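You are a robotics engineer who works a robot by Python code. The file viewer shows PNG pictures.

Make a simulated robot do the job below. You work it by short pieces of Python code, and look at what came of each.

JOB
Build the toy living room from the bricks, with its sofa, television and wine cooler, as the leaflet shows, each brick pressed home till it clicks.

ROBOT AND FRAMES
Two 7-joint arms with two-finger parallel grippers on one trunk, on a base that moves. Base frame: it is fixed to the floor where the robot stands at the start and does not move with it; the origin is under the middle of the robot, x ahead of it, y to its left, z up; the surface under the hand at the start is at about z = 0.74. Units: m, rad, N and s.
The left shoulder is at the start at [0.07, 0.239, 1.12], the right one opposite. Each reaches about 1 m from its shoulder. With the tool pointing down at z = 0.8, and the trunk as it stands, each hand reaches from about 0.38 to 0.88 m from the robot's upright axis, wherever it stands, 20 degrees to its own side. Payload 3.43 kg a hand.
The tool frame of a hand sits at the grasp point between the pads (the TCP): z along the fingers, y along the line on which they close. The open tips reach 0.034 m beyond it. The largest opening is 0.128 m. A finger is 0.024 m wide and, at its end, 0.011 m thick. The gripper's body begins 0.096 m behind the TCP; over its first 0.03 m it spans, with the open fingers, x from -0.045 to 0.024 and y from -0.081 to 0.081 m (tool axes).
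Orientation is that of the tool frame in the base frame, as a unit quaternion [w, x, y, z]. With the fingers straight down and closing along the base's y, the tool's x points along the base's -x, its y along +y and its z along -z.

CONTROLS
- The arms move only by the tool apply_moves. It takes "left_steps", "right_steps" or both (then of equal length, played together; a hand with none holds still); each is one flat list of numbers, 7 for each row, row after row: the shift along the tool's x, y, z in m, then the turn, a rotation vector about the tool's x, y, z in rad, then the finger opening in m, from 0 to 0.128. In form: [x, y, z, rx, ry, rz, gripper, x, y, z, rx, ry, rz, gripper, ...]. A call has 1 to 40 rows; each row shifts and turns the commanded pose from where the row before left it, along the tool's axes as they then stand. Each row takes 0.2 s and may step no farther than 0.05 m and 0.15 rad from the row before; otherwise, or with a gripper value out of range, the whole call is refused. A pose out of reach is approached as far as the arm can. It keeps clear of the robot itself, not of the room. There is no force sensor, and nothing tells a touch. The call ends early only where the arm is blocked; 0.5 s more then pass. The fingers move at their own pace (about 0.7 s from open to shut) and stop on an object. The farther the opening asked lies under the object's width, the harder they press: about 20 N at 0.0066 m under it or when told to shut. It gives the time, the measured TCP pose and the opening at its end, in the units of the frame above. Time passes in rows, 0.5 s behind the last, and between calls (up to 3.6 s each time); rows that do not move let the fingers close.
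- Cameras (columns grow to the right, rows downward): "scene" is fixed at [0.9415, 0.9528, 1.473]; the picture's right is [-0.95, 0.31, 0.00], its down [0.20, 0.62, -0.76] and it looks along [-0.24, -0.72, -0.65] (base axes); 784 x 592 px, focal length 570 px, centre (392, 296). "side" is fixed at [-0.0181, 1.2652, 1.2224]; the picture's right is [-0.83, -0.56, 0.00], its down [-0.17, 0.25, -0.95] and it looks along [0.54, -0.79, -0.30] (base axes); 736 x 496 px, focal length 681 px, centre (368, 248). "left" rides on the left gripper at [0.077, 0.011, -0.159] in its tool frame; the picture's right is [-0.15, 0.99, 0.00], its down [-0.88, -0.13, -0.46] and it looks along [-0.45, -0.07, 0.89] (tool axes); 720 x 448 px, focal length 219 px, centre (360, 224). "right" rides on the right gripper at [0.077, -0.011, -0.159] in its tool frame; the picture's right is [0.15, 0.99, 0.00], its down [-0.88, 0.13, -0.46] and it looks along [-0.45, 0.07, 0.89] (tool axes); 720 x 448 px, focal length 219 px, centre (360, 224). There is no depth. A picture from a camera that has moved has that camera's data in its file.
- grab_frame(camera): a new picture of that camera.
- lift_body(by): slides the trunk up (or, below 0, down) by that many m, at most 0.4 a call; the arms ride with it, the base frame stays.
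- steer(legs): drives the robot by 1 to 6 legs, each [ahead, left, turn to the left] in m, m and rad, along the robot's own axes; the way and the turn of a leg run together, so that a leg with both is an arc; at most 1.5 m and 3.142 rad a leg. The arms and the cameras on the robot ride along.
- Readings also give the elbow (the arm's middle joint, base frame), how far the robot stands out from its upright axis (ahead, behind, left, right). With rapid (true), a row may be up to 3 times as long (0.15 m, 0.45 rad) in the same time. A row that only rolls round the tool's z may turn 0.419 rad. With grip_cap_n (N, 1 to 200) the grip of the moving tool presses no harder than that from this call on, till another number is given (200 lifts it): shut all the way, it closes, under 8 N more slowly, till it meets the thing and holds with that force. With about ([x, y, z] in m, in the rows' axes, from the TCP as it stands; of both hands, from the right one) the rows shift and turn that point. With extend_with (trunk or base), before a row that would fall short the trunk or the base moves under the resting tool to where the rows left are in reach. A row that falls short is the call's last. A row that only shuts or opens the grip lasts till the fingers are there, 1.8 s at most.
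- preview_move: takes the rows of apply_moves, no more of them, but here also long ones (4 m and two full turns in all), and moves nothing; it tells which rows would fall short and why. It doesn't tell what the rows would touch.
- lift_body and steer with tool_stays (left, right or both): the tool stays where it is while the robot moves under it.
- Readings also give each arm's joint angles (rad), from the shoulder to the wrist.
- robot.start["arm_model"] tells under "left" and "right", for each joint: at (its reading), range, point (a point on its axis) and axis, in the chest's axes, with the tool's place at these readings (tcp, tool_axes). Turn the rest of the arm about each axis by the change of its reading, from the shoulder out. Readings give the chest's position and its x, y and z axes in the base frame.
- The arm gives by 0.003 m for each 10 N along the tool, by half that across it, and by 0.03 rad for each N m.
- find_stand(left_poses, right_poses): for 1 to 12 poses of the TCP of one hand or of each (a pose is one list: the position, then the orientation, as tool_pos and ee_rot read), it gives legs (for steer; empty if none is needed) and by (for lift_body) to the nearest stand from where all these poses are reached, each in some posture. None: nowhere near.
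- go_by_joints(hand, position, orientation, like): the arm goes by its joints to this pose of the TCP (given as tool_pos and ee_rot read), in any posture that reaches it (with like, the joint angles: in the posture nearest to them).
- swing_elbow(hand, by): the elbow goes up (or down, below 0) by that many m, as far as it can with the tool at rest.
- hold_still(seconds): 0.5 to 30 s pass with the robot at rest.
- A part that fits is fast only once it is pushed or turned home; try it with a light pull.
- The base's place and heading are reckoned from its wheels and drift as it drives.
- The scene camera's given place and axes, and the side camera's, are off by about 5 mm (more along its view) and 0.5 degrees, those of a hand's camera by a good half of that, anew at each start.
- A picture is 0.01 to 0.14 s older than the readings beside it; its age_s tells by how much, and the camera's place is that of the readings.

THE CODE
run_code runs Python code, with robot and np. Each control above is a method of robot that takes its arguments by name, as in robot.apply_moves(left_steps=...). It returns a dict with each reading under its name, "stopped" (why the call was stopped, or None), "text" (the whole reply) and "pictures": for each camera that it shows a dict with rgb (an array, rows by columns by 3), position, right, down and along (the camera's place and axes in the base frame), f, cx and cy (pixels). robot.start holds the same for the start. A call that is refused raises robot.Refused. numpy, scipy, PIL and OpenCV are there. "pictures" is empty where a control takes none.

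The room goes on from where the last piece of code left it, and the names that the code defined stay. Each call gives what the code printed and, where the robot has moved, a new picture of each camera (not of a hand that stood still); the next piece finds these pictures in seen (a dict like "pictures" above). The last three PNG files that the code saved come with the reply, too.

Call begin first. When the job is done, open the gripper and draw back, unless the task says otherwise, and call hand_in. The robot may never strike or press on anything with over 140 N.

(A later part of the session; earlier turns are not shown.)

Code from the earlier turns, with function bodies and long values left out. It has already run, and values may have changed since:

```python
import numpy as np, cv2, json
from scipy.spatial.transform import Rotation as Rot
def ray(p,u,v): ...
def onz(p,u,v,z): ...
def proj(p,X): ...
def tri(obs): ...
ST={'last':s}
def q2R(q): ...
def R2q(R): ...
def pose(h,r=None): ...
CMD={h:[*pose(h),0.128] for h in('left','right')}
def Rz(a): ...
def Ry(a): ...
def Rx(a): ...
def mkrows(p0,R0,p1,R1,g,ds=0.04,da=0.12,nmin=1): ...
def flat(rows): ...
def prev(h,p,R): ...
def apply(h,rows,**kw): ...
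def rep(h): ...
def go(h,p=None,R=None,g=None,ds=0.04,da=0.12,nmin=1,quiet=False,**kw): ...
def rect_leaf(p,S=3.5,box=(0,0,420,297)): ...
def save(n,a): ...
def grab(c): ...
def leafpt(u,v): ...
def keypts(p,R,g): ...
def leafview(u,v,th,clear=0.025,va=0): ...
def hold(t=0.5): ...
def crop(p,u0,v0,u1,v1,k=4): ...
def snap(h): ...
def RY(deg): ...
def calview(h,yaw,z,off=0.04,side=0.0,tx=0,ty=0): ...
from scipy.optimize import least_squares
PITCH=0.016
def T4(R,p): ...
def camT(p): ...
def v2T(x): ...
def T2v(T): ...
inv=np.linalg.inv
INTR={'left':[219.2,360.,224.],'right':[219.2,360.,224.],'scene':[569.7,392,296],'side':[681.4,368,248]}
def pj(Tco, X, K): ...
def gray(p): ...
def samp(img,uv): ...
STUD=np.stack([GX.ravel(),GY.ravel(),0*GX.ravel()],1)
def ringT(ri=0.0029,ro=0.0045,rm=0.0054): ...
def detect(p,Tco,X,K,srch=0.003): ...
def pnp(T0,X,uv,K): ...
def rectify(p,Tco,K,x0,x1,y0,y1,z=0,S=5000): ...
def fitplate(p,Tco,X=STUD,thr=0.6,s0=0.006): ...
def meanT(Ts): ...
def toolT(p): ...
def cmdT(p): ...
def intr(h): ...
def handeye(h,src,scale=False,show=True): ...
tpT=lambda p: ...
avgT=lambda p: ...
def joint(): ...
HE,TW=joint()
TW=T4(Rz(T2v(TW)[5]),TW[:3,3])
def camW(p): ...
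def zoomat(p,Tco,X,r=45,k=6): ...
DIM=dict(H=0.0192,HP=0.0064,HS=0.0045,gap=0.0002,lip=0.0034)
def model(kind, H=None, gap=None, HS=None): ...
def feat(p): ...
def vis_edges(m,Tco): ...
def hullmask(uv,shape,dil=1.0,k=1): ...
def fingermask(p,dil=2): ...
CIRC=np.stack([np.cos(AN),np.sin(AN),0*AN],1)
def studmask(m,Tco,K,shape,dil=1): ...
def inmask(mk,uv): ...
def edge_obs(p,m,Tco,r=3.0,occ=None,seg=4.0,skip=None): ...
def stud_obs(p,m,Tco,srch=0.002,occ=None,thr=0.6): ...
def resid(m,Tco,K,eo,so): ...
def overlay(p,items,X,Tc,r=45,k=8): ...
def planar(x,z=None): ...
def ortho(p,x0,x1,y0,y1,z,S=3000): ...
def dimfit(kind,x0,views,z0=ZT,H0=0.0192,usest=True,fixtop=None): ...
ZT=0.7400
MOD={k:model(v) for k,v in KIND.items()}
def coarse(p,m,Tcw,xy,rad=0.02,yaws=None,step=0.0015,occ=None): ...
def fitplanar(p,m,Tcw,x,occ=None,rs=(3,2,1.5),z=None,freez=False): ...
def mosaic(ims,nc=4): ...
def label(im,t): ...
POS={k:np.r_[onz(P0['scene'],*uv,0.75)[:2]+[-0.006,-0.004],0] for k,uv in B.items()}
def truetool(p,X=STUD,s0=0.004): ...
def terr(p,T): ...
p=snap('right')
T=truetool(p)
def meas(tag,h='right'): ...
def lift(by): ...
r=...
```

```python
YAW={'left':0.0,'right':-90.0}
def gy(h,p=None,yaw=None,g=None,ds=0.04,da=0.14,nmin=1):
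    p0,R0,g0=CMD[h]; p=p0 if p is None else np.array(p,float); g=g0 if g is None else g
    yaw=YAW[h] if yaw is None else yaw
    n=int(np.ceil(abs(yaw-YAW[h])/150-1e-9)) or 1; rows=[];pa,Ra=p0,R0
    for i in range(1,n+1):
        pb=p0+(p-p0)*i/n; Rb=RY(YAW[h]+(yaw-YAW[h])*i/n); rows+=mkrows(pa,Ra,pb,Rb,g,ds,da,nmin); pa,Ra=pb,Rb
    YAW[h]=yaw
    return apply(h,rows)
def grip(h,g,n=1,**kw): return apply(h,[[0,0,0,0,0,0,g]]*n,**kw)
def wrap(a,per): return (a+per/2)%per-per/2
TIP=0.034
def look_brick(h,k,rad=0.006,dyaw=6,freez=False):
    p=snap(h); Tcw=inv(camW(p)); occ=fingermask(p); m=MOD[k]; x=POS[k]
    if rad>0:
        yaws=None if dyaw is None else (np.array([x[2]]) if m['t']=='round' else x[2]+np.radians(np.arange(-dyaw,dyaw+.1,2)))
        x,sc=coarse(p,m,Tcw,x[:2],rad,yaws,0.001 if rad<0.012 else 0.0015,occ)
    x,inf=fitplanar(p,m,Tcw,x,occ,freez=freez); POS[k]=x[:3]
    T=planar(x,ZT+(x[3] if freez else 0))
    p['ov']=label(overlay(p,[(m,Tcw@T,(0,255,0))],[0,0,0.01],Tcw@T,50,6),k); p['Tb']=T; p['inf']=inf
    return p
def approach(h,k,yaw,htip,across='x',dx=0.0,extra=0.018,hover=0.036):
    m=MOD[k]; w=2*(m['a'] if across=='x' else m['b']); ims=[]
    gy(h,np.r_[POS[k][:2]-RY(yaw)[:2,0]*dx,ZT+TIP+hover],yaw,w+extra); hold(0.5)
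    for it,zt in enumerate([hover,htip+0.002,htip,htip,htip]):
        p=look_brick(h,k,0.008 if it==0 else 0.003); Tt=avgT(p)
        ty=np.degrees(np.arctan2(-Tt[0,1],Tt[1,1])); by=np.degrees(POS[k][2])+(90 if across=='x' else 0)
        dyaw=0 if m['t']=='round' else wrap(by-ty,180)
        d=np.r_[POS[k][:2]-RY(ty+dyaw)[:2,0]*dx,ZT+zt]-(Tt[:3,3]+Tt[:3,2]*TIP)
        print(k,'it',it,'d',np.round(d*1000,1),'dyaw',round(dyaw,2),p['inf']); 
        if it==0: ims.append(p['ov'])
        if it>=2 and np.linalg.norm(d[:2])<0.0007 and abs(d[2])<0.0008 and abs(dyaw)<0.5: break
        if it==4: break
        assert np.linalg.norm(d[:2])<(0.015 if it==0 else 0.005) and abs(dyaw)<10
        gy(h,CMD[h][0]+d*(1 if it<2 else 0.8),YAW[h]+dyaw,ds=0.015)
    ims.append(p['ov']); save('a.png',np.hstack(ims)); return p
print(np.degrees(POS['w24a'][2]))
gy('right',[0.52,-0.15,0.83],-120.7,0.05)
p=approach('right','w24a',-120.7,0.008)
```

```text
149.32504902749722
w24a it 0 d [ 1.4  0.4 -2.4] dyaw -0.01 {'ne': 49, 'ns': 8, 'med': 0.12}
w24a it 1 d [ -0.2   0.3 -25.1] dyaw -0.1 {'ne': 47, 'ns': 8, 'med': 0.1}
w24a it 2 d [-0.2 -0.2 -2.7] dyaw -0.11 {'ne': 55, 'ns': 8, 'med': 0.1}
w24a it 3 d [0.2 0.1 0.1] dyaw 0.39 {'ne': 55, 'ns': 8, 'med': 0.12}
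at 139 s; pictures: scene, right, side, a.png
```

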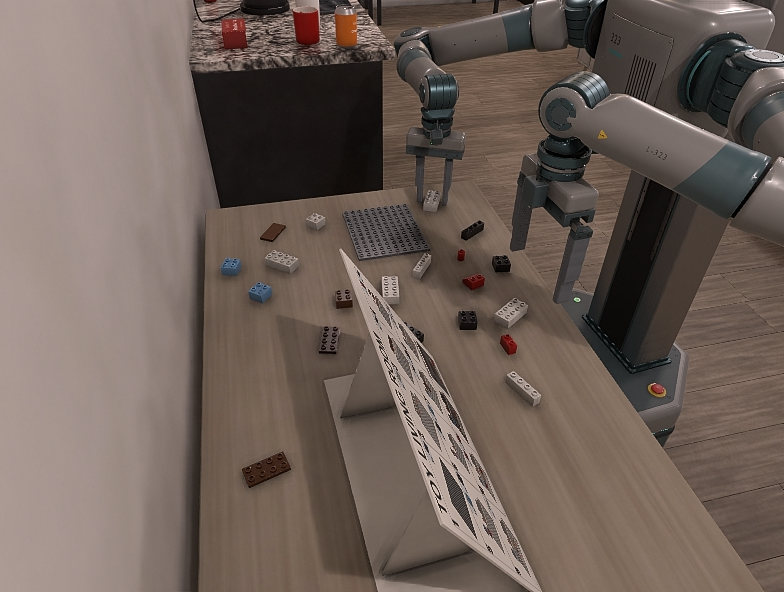

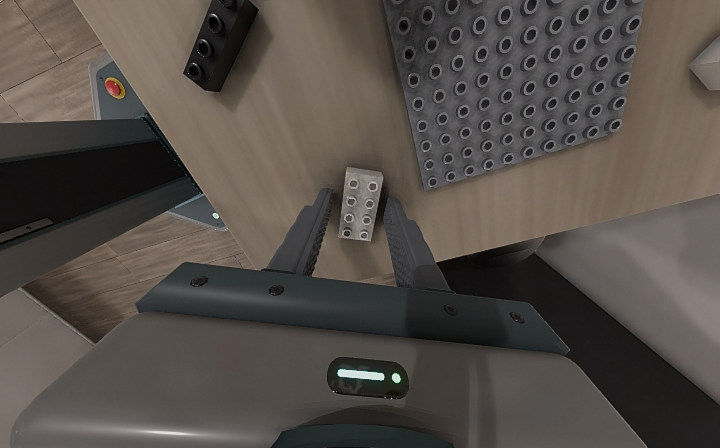

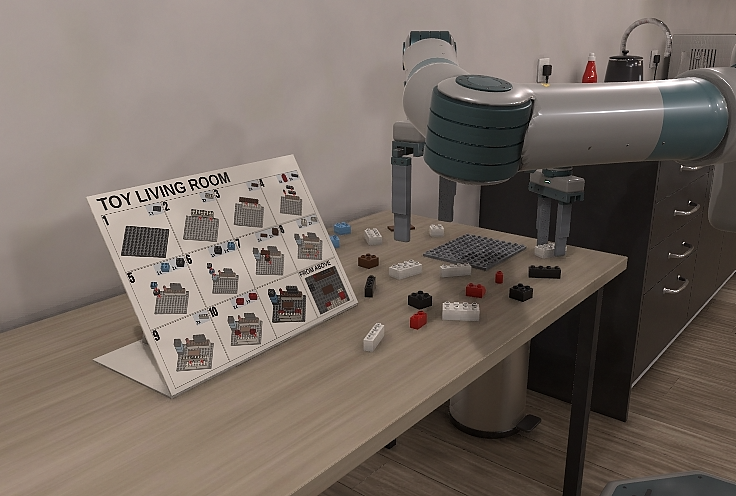

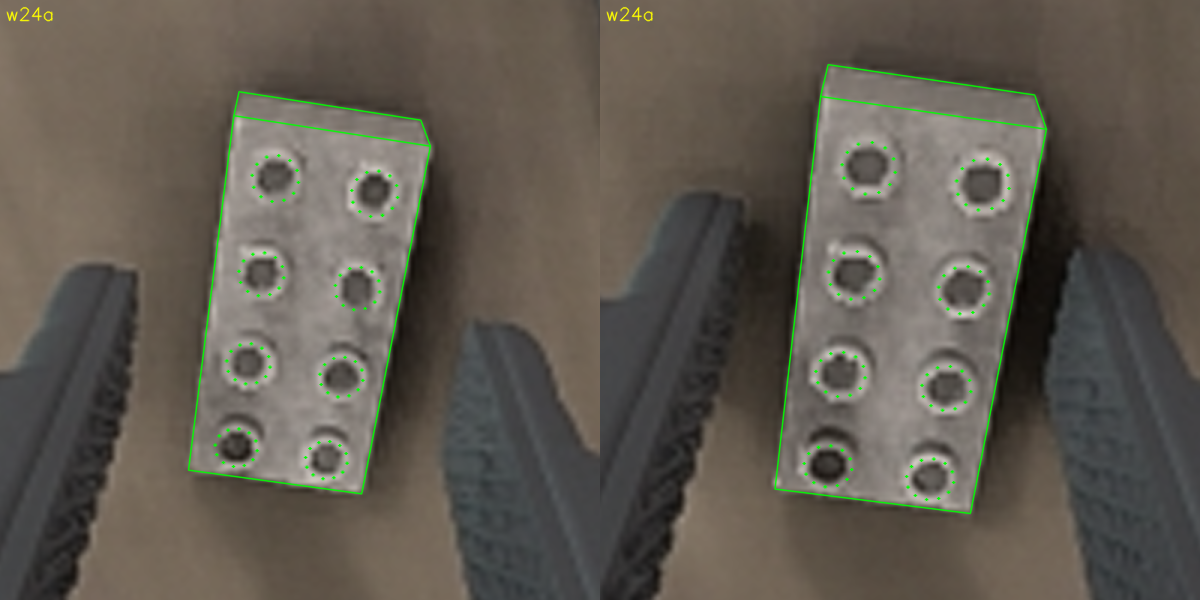

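```python
HELD={'left':None,'right':None}
def fit6(p,m,Tco,sig,occ=None,rs=(2,1.5,1.2),skip=None,Tprior=None):
    # Tco: prior object->camera ; sig: 6 sigmas in object frame
    K=INTR[p['h']]; x=np.zeros(6); sig=np.array(sig,float)
    if Tprior is not None: x=T2v(inv(Tprior)@Tco); Tco=Tprior
    for r in rs:
        T=Tco@v2T(x); eo,so=edge_obs(p,m,T,r,occ,skip=skip),stud_obs(p,m,T,0.001*max(r,1.5),occ)
        def f(x):
            e=resid(m,Tco@v2T(x),K,eo,so)/0.25
            return np.r_[np.sign(e)*np.sqrt(np.log1p(e**2))*0.7,x/sig]
        R_=least_squares(f,x,x_scale=[1e-3]*3+[.02]*3); x=R_.x
    sd=np.sqrt(np.diag(inv(R_.jac.T@R_.jac)))
    e=resid(m,Tco@v2T(x),K,eo,so)
    return Tco@v2T(x),dict(ne=len(eo),ns=len(so),med=round(float(np.median(abs(e))),2) if len(e) else None,dx=np.round(np.r_[x[:3]*1000,np.degrees(x[3:])],2),sd=np.round(np.r_[sd[:3]*1000,np.degrees(sd[3:])],2))
def ttb_str(T):
    # brick in tool frame: position and small angles
    R=T[:3,:3]; yaw=np.degrees(np.arctan2(R[1,0],R[0,0]))
    return 'pos %s yaw %.2f tilt(x,y) %s'%(np.round(T[:3,3]*1000,2),yaw,np.round(np.degrees(R[:2,2]),2))
def close_on(h,k,p,up=0.05):
    m=MOD[k]; Ttb=inv(avgT(p))@p['Tb']; print('before',ttb_str(Ttb))
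    grip(h,0.0); hold(0.5); g=ST['last'][h+'_gripper_width']; print('grip',g)
    gy(h,CMD[h][0]+[0,0,up],ds=0.015)
    HELD[h]=dict(k=k,T=Ttb); return snap(h)
p=close_on('right','w24a',p); print(p['g'])
H_=HELD['right'];m=MOD['w24a']
for sig in ([.002]*3+[.05]*3,[.001,.001,.0005,.01,.005,.02]):
    Tcb,inf=fit6(p,m,inv(HE['right'])@H_['T'],sig,fingermask(p,0)); print(inf,ttb_str(HE['right']@Tcb))
save('a.png',overlay(p,[(m,Tcb,(0,255,0))],[0,0,0.01],Tcb,50,10))
```

```text
before pos [ 0.25  0.14 41.87] yaw -90.39 tilt(x,y) [-0.18  0.12]
grip 0.0306
0.0306
{'ne': 35, 'ns': 8, 'med': 0.14, 'dx': array([ 0.38, -0.08,  0.26,  0.53,  0.03, -0.43]), 'sd': array([0.3 , 0.21, 0.42, 0.41, 0.8 , 0.2 ])} pos [ 0.33 -0.24 41.6 ] yaw -89.96 tilt(x,y) [0.35 0.08]
{'ne': 35, 'ns': 8, 'med': 0.11, 'dx': array([ 0.37, -0.09,  0.07,  0.19,  0.01, -0.4 ]), 'sd': array([0.12, 0.17, 0.33, 0.37, 0.27, 0.18])} pos [ 0.34 -0.23 41.79] yaw -89.99 tilt(x,y) [0.01 0.11]
at 142 s; pictures: scene, right, side, a.png
```

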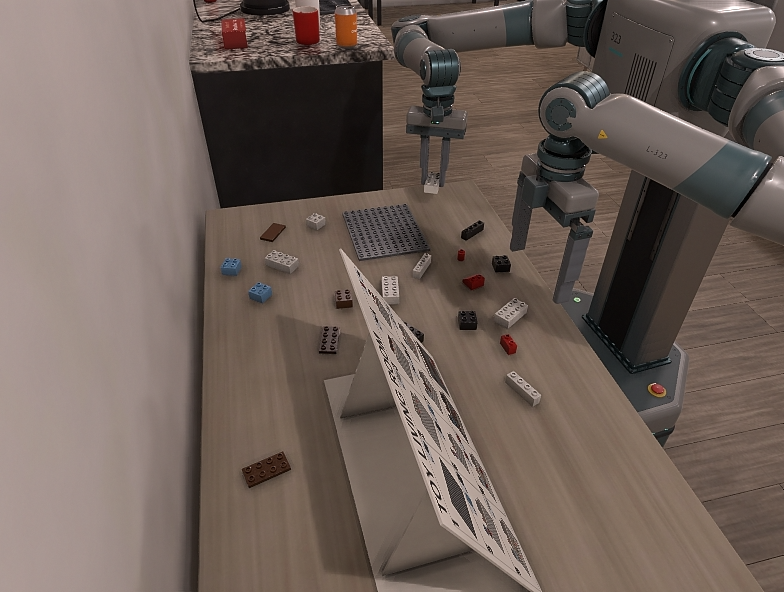

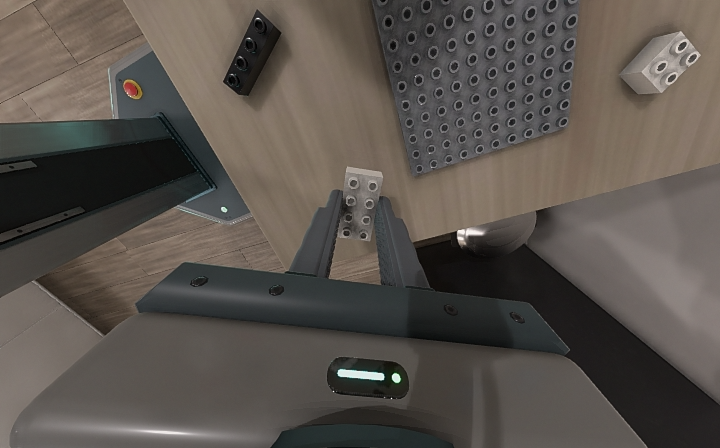

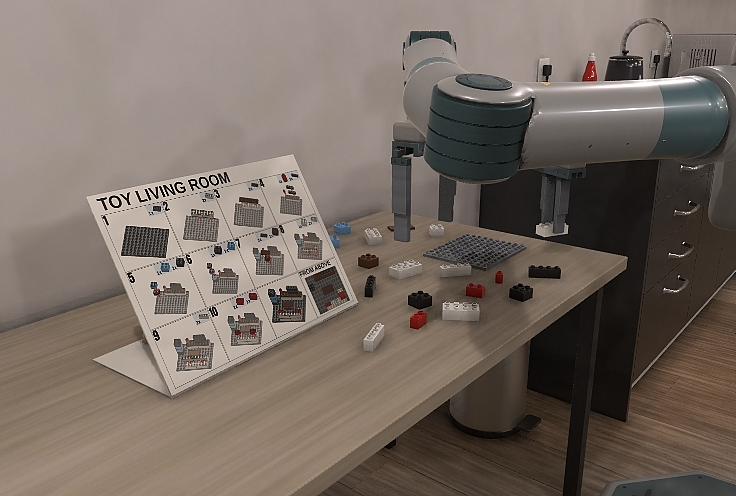

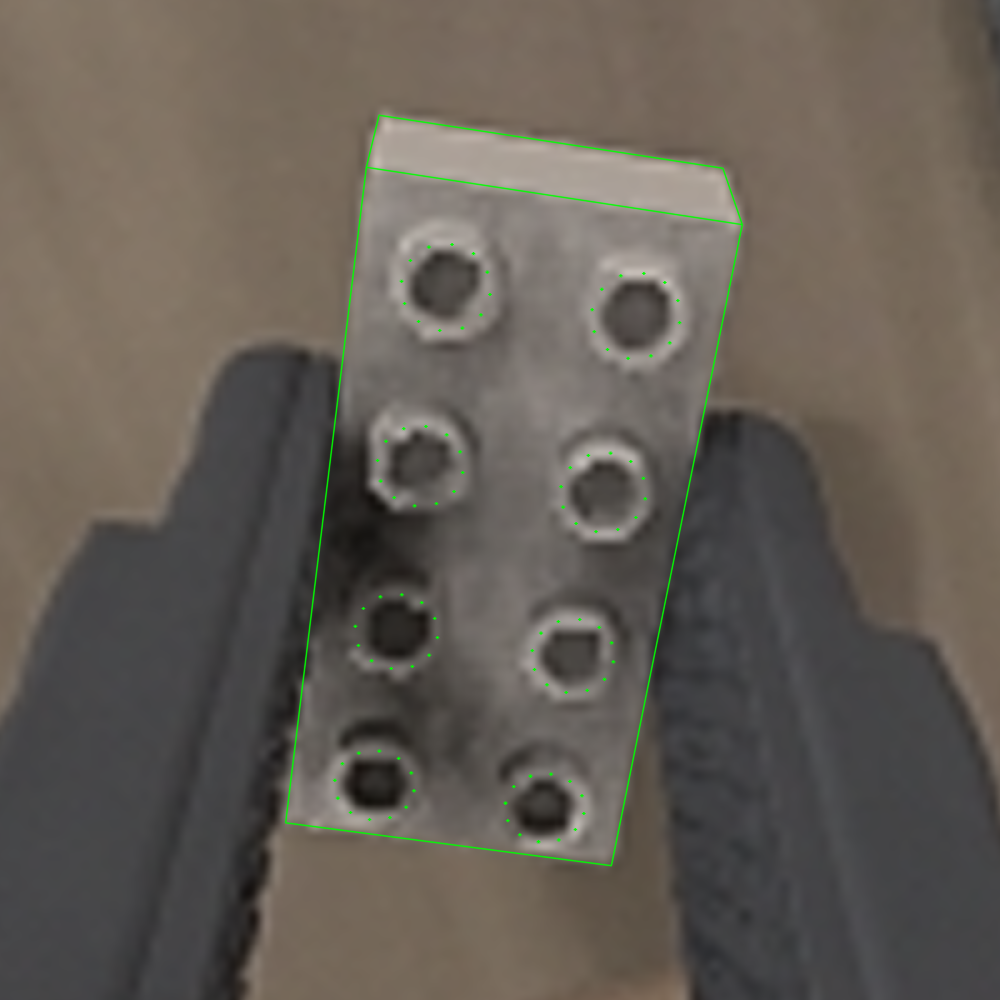

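```python
HS=DIM['HS'];HB=0.0192;HP=0.0064
def cell(c0,c1,r0,r1,zb,yaw=0): return T4(Rz(np.radians(yaw)),[(4.5-(r0+r1)/2)*PITCH,(5.5-(c0+c1)/2)*PITCH,zb-HS])
PLACED={}
def boxhit(o,X,m,T,inf=0.0006):
    Ti=inv(T); o=Ti[:3,:3]@o+Ti[:3,3]; X=X@Ti[:3,:3].T+Ti[:3,3]
    lo=np.array([-m['a']-inf,-m['b']-inf,-inf]);hi=np.array([m['a']+inf,m['b']+inf,m['H']+(m['HS'] if len(m['st']) else 0)+inf])
    d=o-X; d=np.where(abs(d)<1e-9,1e-9,d); t0=(lo-X)/d;t1=(hi-X)/d
    tn=np.minimum(t0,t1).max(-1);tf=np.maximum(t0,t1).min(-1)
    return (tf>np.maximum(tn,0))
def bodypts(m): return np.vstack([m['V']]+[s_+CIRC*0.0047 for s_ in m['st']])
def vis_studs(p,Tco,excl=()):
    h=p['h'];K=INTR[h]; o=inv(Tco)[:3,3]; mk=fingermask(p,2)
    if HELD[h]: m=MOD[HELD[h]['k']]; mk=mk|hullmask(pj(inv(HE[h])@HELD[h]['T'],bodypts(m),K),mk.shape,2)
    sets=[(None,STUD)]+[(k,MOD[k]['st']@T[:3,:3].T+T[:3,3]) for k,T in PLACED.items() if len(MOD[k]['st']) and k[0]!='k' and k not in excl]
    out=[]
    for k,X in sets:
        ring=X[:,None]+CIRC[None]*0.0048; ok=~inmask(mk,pj(Tco,ring,K)).any(1)&((X@Tco[2,:3]+Tco[2,3])>0.03)
        for k2,T in PLACED.items():
            if k2!=k: ok&=~boxhit(o,ring,MOD[k2],T).any(1)
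        out.append(X[ok])
    return np.vstack(out)
def locate(p,s0=0.004,excl=()):
    T0=inv(camW(p))@TW; X=vis_studs(p,T0,excl); Tco,n,e=fitplate(p,T0,X,s0=s0); p['n'],p['e']=n,e
    assert n>=12 and e<0.3,(n,e)
    return Tco
def inhand(p,sig=(.001,.001,.0005,.01,.005,.01),update=True,skip=None):
    h=p['h'];H_=HELD[h];m=MOD[H_['k']]
    Tcb,inf=fit6(p,m,inv(HE[h])@H_['T'],sig,fingermask(p,0),skip=skip)
    if update: H_['T']=HE[h]@Tcb
    return Tcb,inf
def symfix(T,Tt,m):
    # choose the symmetric twin of the target nearest to T
    per={'slope':360,'round':0}.get(m['t'],90 if abs(m['a']-m['b'])<1e-6 else 180)
    R=Tt[:3,:3].T@T[:3,:3]; y=np.degrees(np.arctan2(R[1,0],R[0,0]))
    return Tt@T4(Rz(np.radians(y if per==0 else y-wrap(y,per))),[0,0,0])
def state(h,Tt,refit=False,sig=(.0005,.0005,.002,.01,.005,.005),tag=''):
    p=snap(h); Tco=locate(p); H_=HELD[h]; m=MOD[H_['k']]
    Tcb=inv(HE[h])@H_['T']
    if refit: Tcb,inf=inhand(p,sig,update=False); p['inf']=inf
    Tpb=inv(Tco)@Tcb; Tt=symfix(Tpb,Tt,m); E=inv(Tt)@Tpb
    e=Tpb[:3,3]-Tt[:3,3]; rv=np.degrees(Rot.from_matrix(Tpb[:3,:3]@Tt[:3,:3].T).as_rotvec())
    Tw=camW(p)@Tco
    tz=(TW@inv(Tco)@inv(HE[h]))[2,3]
    p.update(Tpb=Tpb,Tcb=Tcb,e_=e,rv=rv,Tt=Tt,Tw=Tw,give=tz-p['cp'][2])
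    print(tag,'err mm',np.round(e*1000,2),'rot',np.round(rv,2),'n',p['n'],'give %.1f'%(p['give']*1000),'plate',np.round((Tw[:2,3]-TW[:2,3])*1000,1),'g',p['g'],('slip',inf['dx'][:3],inf['dx'][3:]) if refit else '')
    return p
def correct(h,p,goal,gain=1.0,ds=0.015):
    d=TW[:3,:3]@(np.array(goal)-p['e_']); d[:2]*=gain; dy=-p['rv'][2]*(gain if abs(p['rv'][2])>0.15 else 0)
    arm=RY(YAW[h])@HELD[h]['T'][:3,3]; d-=(Rz(np.radians(dy))@arm-arm)
    gy(h,CMD[h][0]+d,YAW[h]+dy,ds=ds)
def show_state(p,n='a.png',r=60,k=8):
    h=p['h'];m=MOD[HELD[h]['k']]
    im=overlay(p,[(m,p['Tcb'],(0,255,0))],[0,0,0.01],p['Tcb'],r,k)
    u0,v0=zoomat(p,p['Tcb'],[0,0,0.01],r,1)[1:]
    for q in pj(p['Tco'],p['X'],INTR[h]): cv2.circle(im,tuple(int(x) for x in (q-[u0,v0])*k),2,(255,0,0),-1)
    save(n,im)
def over(h,Tt,yaw,clear):
    # move held brick above target; travel at present height, then descend to 'clear' above the target
    Twt=TW@Tt; yaw=yaw+np.degrees(T2v(TW)[5]); pt=Twt[:3,3]+[0,0,clear]-RY(yaw)@HELD[h]['T'][:3,3]
    z=max(pt[2],CMD[h][0][2])
    if z>CMD[h][0][2]+0.002: gy(h,np.r_[CMD[h][0][:2],z],ds=0.02)
    gy(h,np.r_[pt[:2],z],yaw,ds=0.03)
    if z>pt[2]+0.001: gy(h,pt,ds=0.015)
    hold(0.5)
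def servo(h,Tt,goal,tol=0.00035,n=8,tolz=0.0007,refit=False):
    for i in range(n):
        p=state(h,Tt,tag='servo',refit=refit); d=p['e_']-goal
        if np.abs(d[:2]).max()<tol and abs(d[2])<tolz and abs(p['rv'][2])<0.25: return p
        assert np.linalg.norm(d[:2])<0.008
        correct(h,p,goal,1.0 if np.linalg.norm(d[:2])>0.0012 else 0.7)
    return state(h,Tt,tag='servo end',refit=refit)
inhand(p)
TGT={}
TGT['w24a']=cell(7,10,0,1,0)
over('right',TGT['w24a'],-90,0.014)
p=servo('right',TGT['w24a'],np.array([0,0,0.0065]))
p=state('right',TGT['w24a'],True); show_state(p)
```

```text
servo err mm [-0.96  0.13 13.84] rot [-0.01  0.56  0.08] n 95 give -0.2 plate [-0.2 -0.6] g 0.0306 
servo err mm [-0.31 -1.1   7.8 ] rot [-0.02  0.53  0.07] n 94 give 1.1 plate [-0.5  0.2] g 0.0306 
servo err mm [-0.5   0.61  5.83] rot [-0.03  0.51  0.08] n 95 give 0.5 plate [-0.2  0.6] g 0.0306 
servo err mm [-0.95 -0.16  6.67] rot [-0.03  0.52  0.08] n 94 give 0.6 plate [-0.2  0.7] g 0.0306 
servo err mm [-0.34  0.54  6.78] rot [-0.01  0.58  0.07] n 95 give 0.9 plate [-0.4  0.1] g 0.0306 
servo err mm [ 0.18 -0.31  6.19] rot [-0.04  0.53  0.07] n 94 give 0.6 plate [ 0.3 -0.2] g 0.0306 
 err mm [ 0.19 -0.16  6.5 ] rot [-0.38  0.49 -0.01] n 94 give 0.6 plate [ 0.3 -0.2] g 0.0306 ('slip', array([-0.01, -0.15,  0.31]), array([ 0.34,  0.04, -0.09]))
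at 148 s; pictures: scene, right, side, a.png
```

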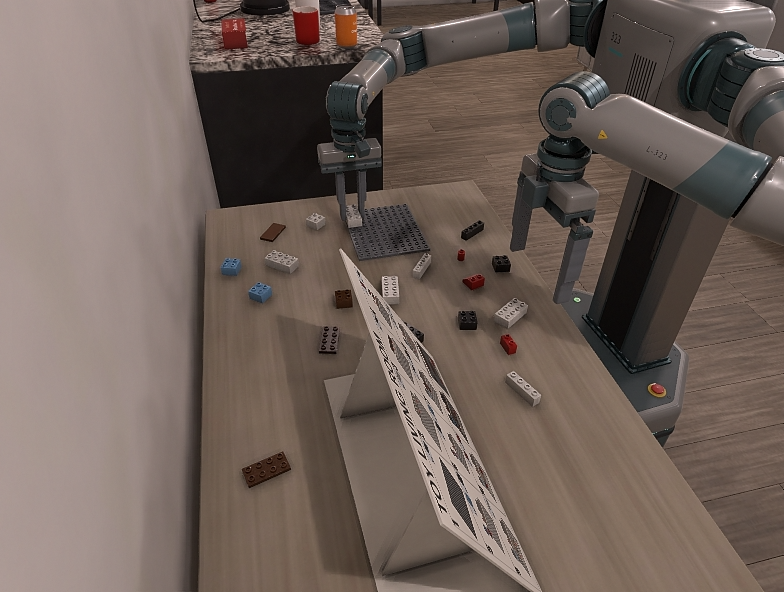

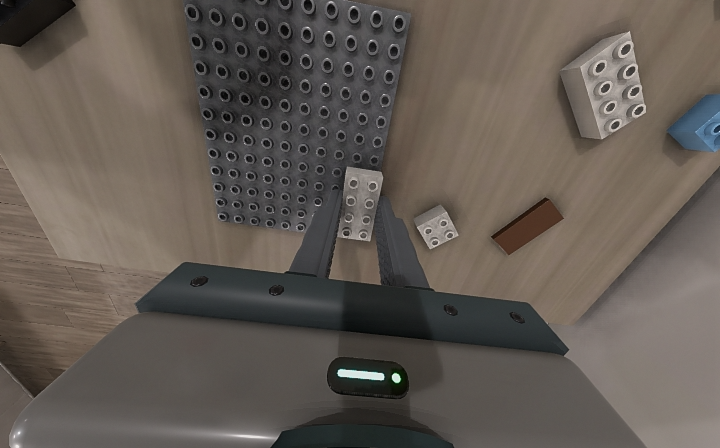

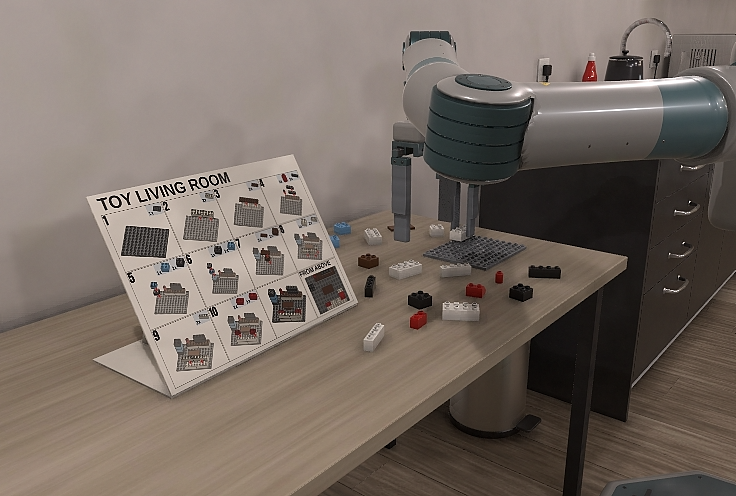

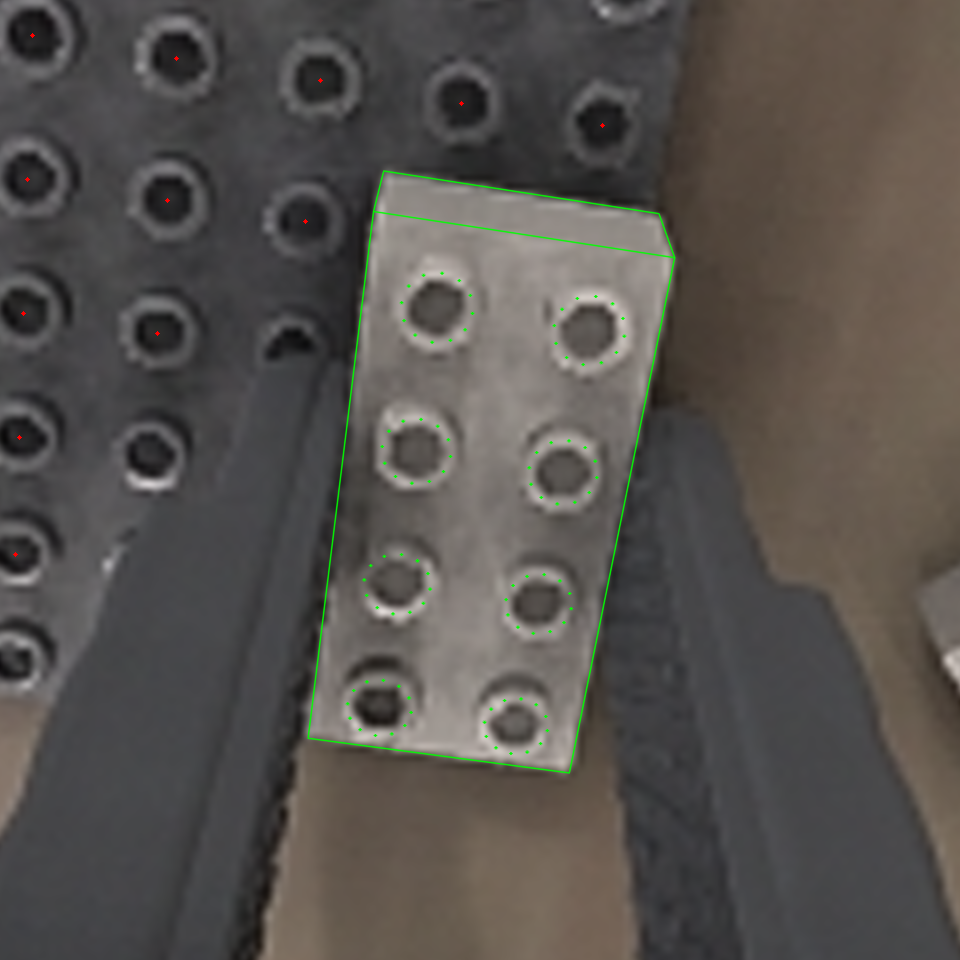

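```python
h='right';Tt=TGT['w24a']
for i in range(7):
    d=-TW[:3,:3]@np.r_[p['e_'][:2],0]*(0.5 if p['e_'][2]>0.004 else 0)
    gy(h,CMD[h][0]+d+[0,0,-0.0015]); p=state(h,Tt,True,tag='down')
show_state(p)
```

```text
down err mm [-0.12 -0.43  4.43] rot [-0.41  0.46 -0.02] n 92 give -0.0 plate [-0.6 -0.2] g 0.0306 ('slip', array([ 0.  , -0.16,  0.4 ]), array([ 0.38,  0.02, -0.08]))
down err mm [-0.46 -0.22  3.73] rot [-0.36  0.4  -0.02] n 93 give 0.8 plate [ 0.  -0.5] g 0.0306 ('slip', array([-0.01, -0.15,  0.31]), array([ 0.34,  0.04, -0.08]))
down err mm [ 0.02 -0.2   3.16] rot [-0.31  0.46  0.03] n 93 give 1.7 plate [-0.1 -0.6] g 0.0306 ('slip', array([-0.01, -0.16,  0.33]), array([ 0.34,  0.04, -0.08]))
down err mm [ 0.02 -0.2   3.01] rot [-0.34  0.46  0.02] n 93 give 3.1 plate [-0.8  0.3] g 0.0306 ('slip', array([-0.01, -0.15,  0.31]), array([ 0.32,  0.04, -0.09]))
down err mm [ 0.02 -0.21  2.89] rot [-0.36  0.38  0.03] n 93 give 4.5 plate [-0.8  0.3] g 0.0306 ('slip', array([-0.01, -0.14,  0.31]), array([ 0.35,  0.04, -0.09]))
down err mm [ 0.04 -0.2   2.78] rot [-0.33  0.51  0.06] n 93 give 5.9 plate [-0.8  0.3] g 0.0306 ('slip', array([-0.  , -0.15,  0.32]), array([ 0.33,  0.04, -0.07]))
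down err mm [ 0.06 -0.19  2.7 ] rot [-0.34  0.55  0.05] n 93 give 7.3 plate [0.2 0. ] g 0.0306 ('slip', array([ 0.  , -0.15,  0.33]), array([ 0.33,  0.05, -0.07]))
at 151 s; pictures: scene, right, side, a.png
```

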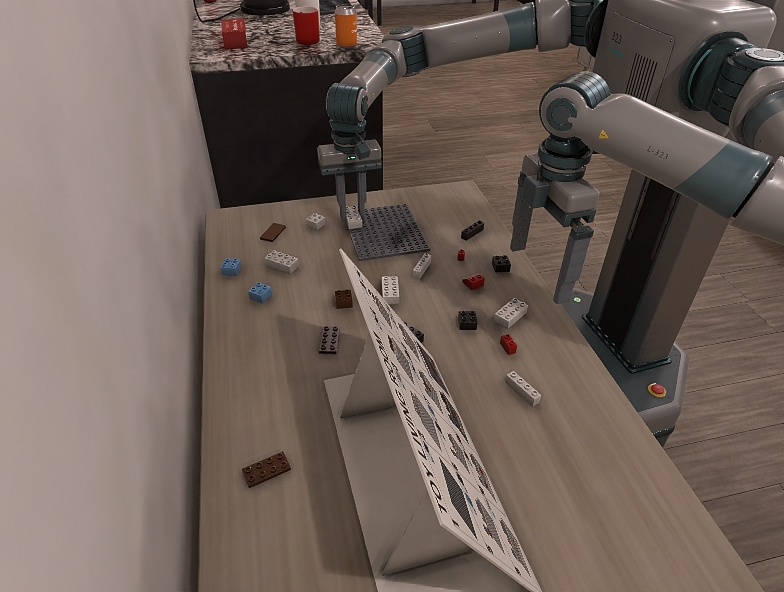

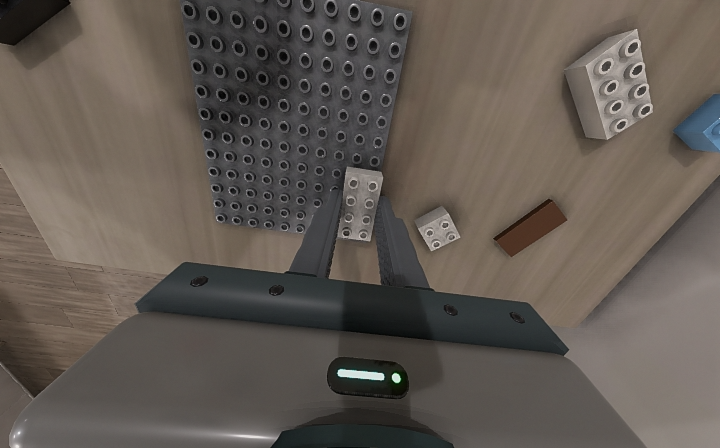

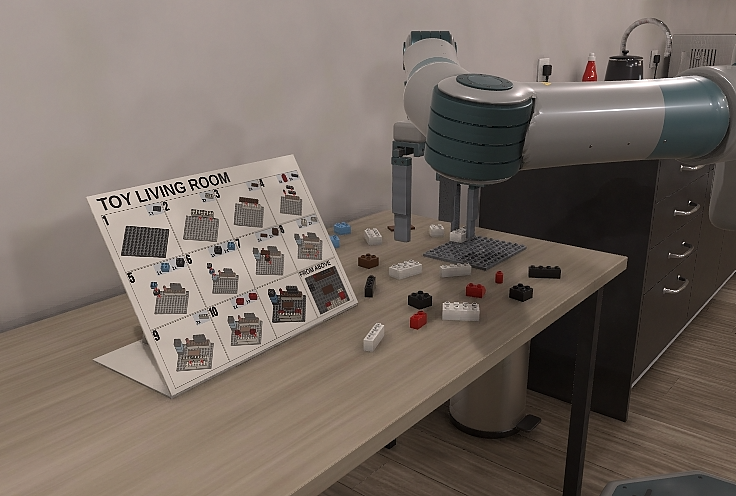

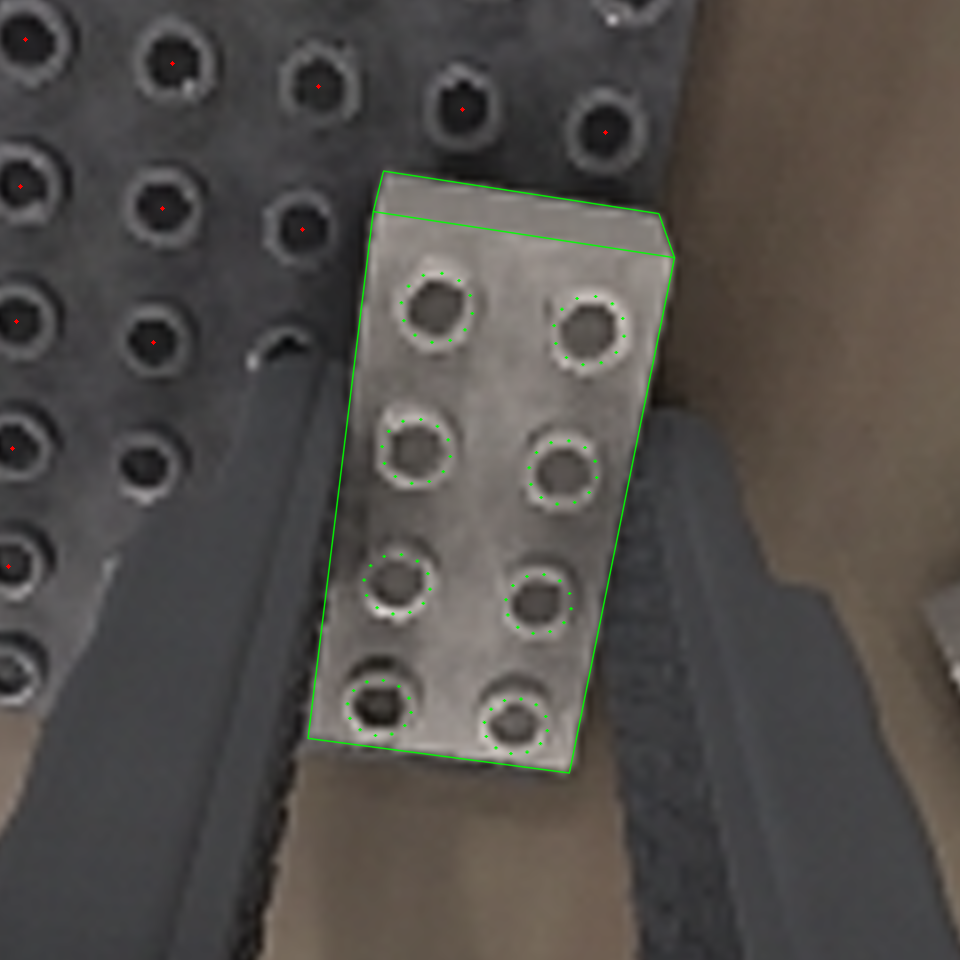

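```python
for i in range(7):
    gy(h,CMD[h][0]+[0,0,-0.0015]); p=state(h,Tt,True,tag='down')
    if p['e_'][2]<0.0008 or p['inf']['dx'][2]>1.5: break
show_state(p)
```

```text
down err mm [ 0.04 -0.17  2.48] rot [-0.4   0.61  0.04] n 94 give 8.5 plate [0.1 0.4] g 0.0306 ('slip', array([ 0.02, -0.16,  0.38]), array([ 0.33,  0.04, -0.06]))
down err mm [ 0.04 -0.17  2.44] rot [-0.45  0.61  0.04] n 93 give 10.0 plate [-0.1  0.1] g 0.0306 ('slip', array([ 0.02, -0.17,  0.36]), array([ 0.32,  0.04, -0.06]))
down err mm [ 0.04 -0.16  2.34] rot [-0.42  0.6   0.05] n 93 give 11.4 plate [-0.   0.2] g 0.0306 ('slip', array([ 0.03, -0.17,  0.39]), array([ 0.33,  0.04, -0.06]))
down err mm [-0.01 -0.18 -0.29] rot [-0.39  0.54  0.03] n 91 give 10.2 plate [-0.1  0.8] g 0.0306 ('slip', array([ 0.02, -0.16,  0.4 ]), array([ 0.3 ,  0.03, -0.08]))
at 153 s; pictures: scene, right, side, a.png
```

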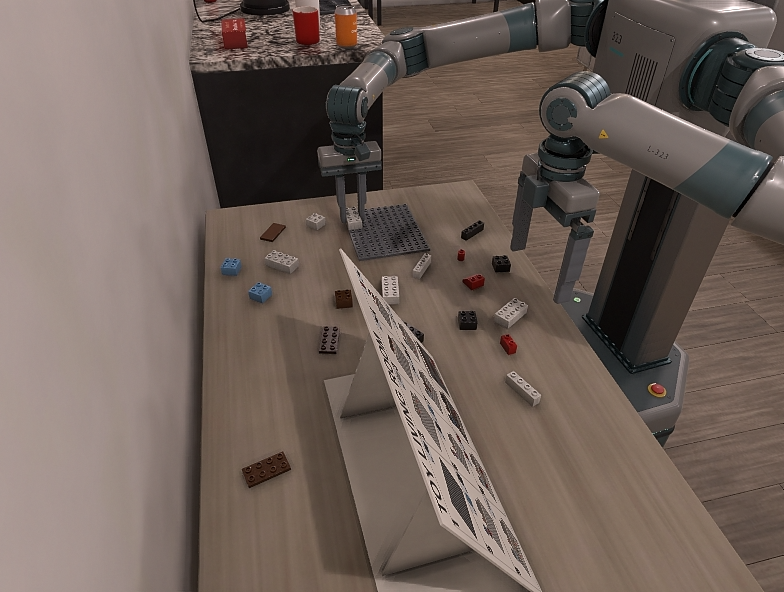

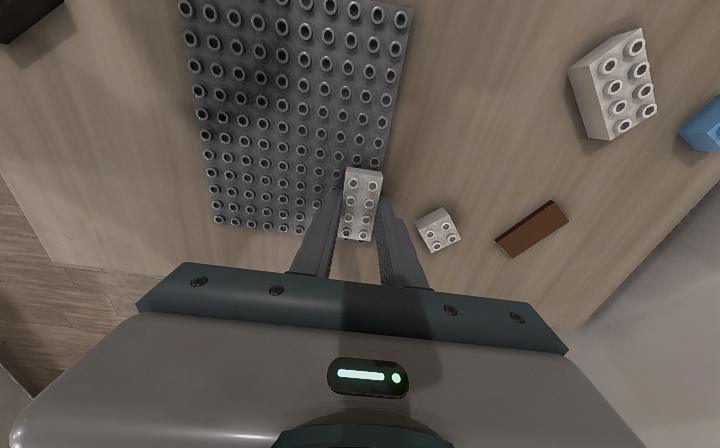

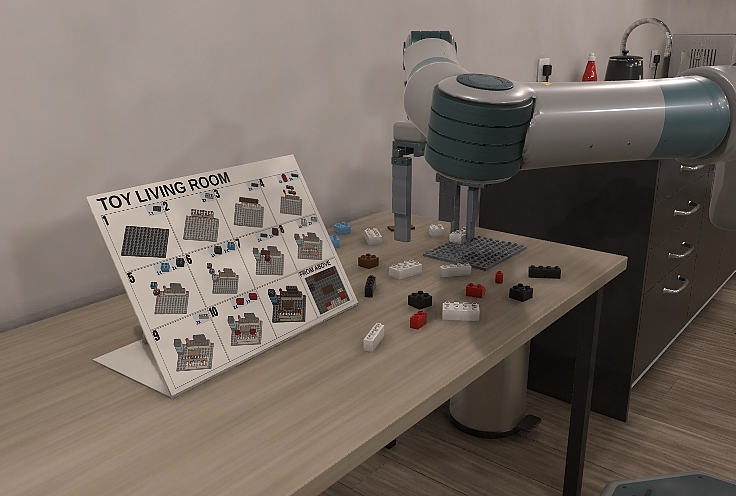

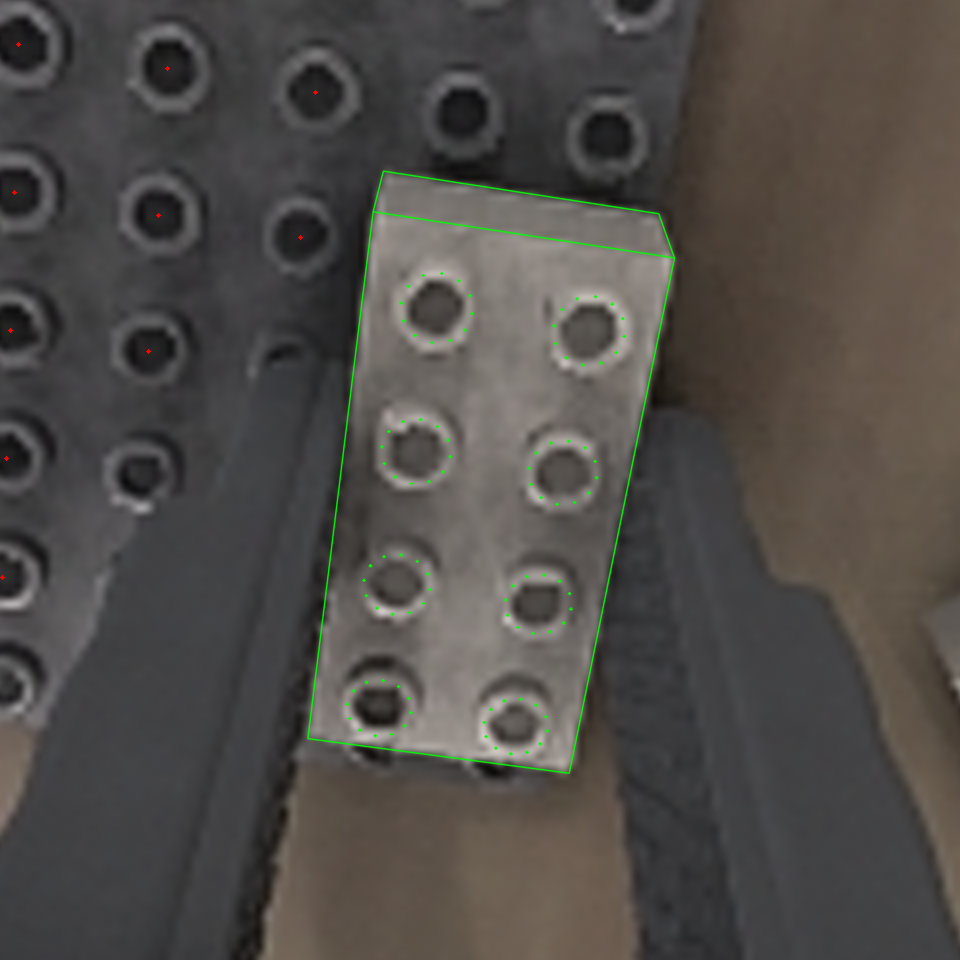

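```python
def check(h,k,p=None,Tt=None):
    p=p or snap(h); Tco=locate(p,excl=(k,)); Tt=PLACED[k] if Tt is None else Tt; m=MOD[k]
    Tcb,inf=fit6(p,m,Tco@Tt,[.0003,.0003,.003,.01,.01,.003],fingermask(p,1))
    print('check',k,inf); p['ov']=label(overlay(p,[(m,Tco@Tt,(0,255,0))],[0,0,0.01],Tcb,55,6),k); return p
def release(h,p,Tt,extra=0.008,up=0.03):
    k=HELD[h]['k']; g=ST['last'][h+'_gripper_width']
    gy(h,CMD[h][0]+[0,0,max(0,p['give']-0.0015)],ds=0.004); q=state(h,Tt,True,tag='unloaded')
    grip(h,g+0.001+extra); hold(0.5); HELD[h]=None; PLACED[k]=Tt
    gy(h,CMD[h][0]+[0,0,up],ds=0.01)
    return check(h,k)
q=release(h,p,Tt); save('a.png',q['ov'])
```

```text
unloaded err mm [-0.   -0.17 -0.35] rot [-0.36  0.43  0.02] n 91 give 1.5 plate [-0.1  0.8] g 0.0305 ('slip', array([ 0.01, -0.16,  0.39]), array([ 0.29,  0.03, -0.08]))
check w24a {'ne': 49, 'ns': 8, 'med': 0.1, 'dx': array([ 0.12, -0.04, -0.24,  0.  ,  0.  , -0.01]), 'sd': array([0.15, 0.17, 0.41, 0.29, 0.4 , 0.12])}
at 156 s; pictures: scene, right, side, a.png
```

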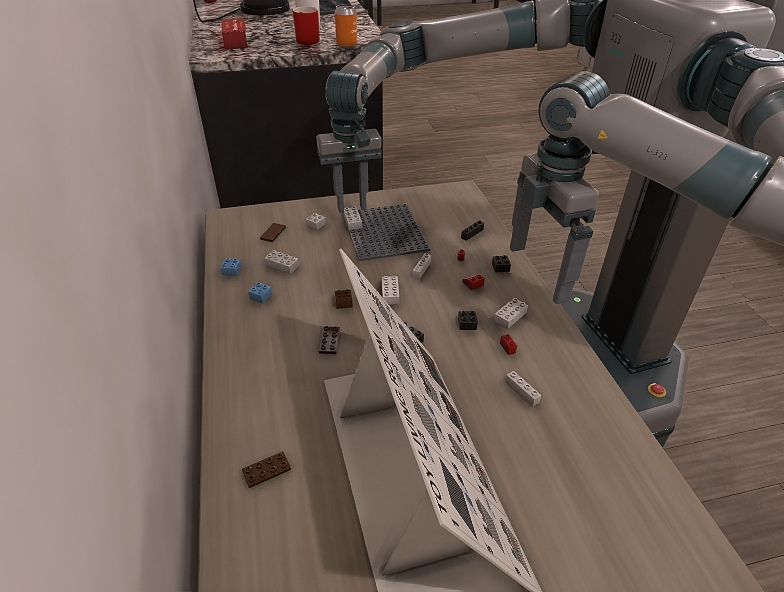

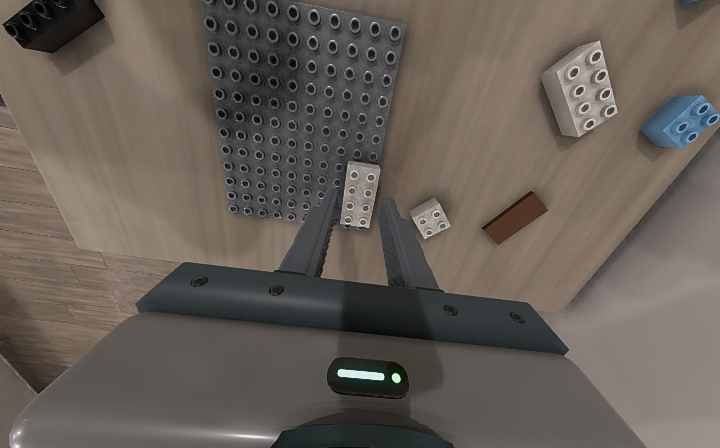

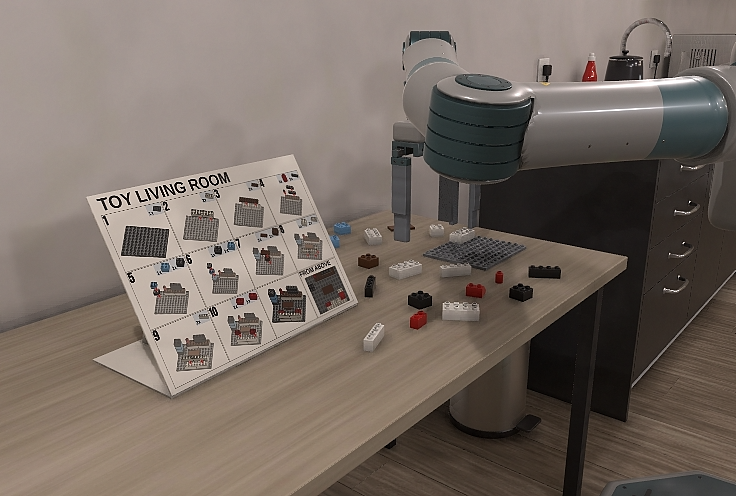

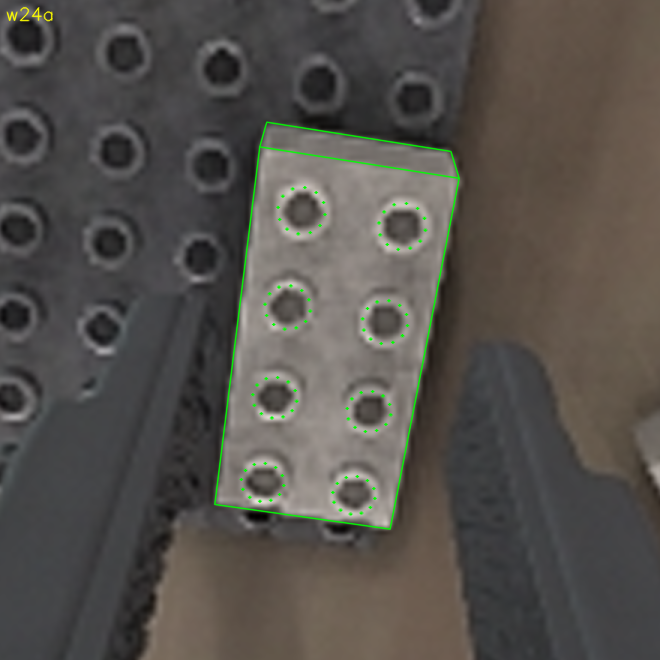

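```python
def insert(h,Tt,p,maxgive=0.0165,step=0.0015,bias=(0,0),refit=True,zc=0.0009):
    g0=p['give']; 
    for i in range(24):
        z=p['e_'][2]; gv=p['give']-g0
        d=-TW[:3,:3]@np.r_[p['e_'][:2]-bias,0]*(0.5 if z>0.004 and gv<0.0015 else 0)
        gy(h,CMD[h][0]+d+[0,0,-(step if z>0.0036 or gv<0.002 else 0.002)]); p=state(h,Tt,refit,tag='down')
        z=p['e_'][2]; gv=p['give']-g0
        if z<zc: print('CLICK'); return p,True
        if z>0.0039 and gv>0.0035: print('sits on top'); return p,False
        if gv>maxgive: print('max give'); return p,False
        if refit and p['inf']['dx'][2]>2.0: print('slip'); return p,False
    return p,False
def pick(h,k,yaw,htip,across='x',dx=0.0,extra=0.018,up=0.05,travel=None):
    zt=max(CMD[h][0][2],travel or 0)
    if zt>CMD[h][0][2]: gy(h,np.r_[CMD[h][0][:2],zt],ds=0.02)
    m=MOD[k]; w=2*(m['a'] if across=='x' else m['b'])
    gy(h,np.r_[POS[k][:2]-RY(yaw)[:2,0]*dx,zt],yaw,w+extra,ds=0.035)
    p=approach(h,k,yaw,htip,across,dx,extra); ov=p['ov']
    p=close_on(h,k,p,up); Tcb,inf=inhand(p); print(inf,ttb_str(HELD[h]['T']))
    save('a.png',np.hstack([ov,overlay(p,[(m,Tcb,(0,255,0))],[0,0,0.01],Tcb,50,6)])); return p
p=pick('right','w24c',-105.6,0.008,travel=0.83)
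```

```text
w24c it 0 d [ 0.6 -0.5 -1.2] dyaw 0.26 {'ne': 49, 'ns': 8, 'med': 0.11}
w24c it 1 d [  0.3   0.5 -25.4] dyaw 0.2 {'ne': 47, 'ns': 8, 'med': 0.11}
w24c it 2 d [-0.7  0.9 -1.2] dyaw -0.3 {'ne': 55, 'ns': 8, 'med': 0.09}
w24c it 3 d [ 0.1 -0.5 -0.4] dyaw -0.27 {'ne': 55, 'ns': 8, 'med': 0.09}
before pos [-0.43  0.29 42.39] yaw -89.73 tilt(x,y) [-0.06 -0.3 ]
grip 0.0306
{'ne': 34, 'ns': 8, 'med': 0.08, 'dx': array([ 0.46,  0.19, -0.23,  0.08,  0.03,  0.18]), 'sd': array([0.12, 0.17, 0.32, 0.31, 0.27, 0.16])} pos [-0.62 -0.17 42.62] yaw -89.91 tilt(x,y) [ 0.02 -0.33]
at 165 s; pictures: scene, right, side, a.png
```

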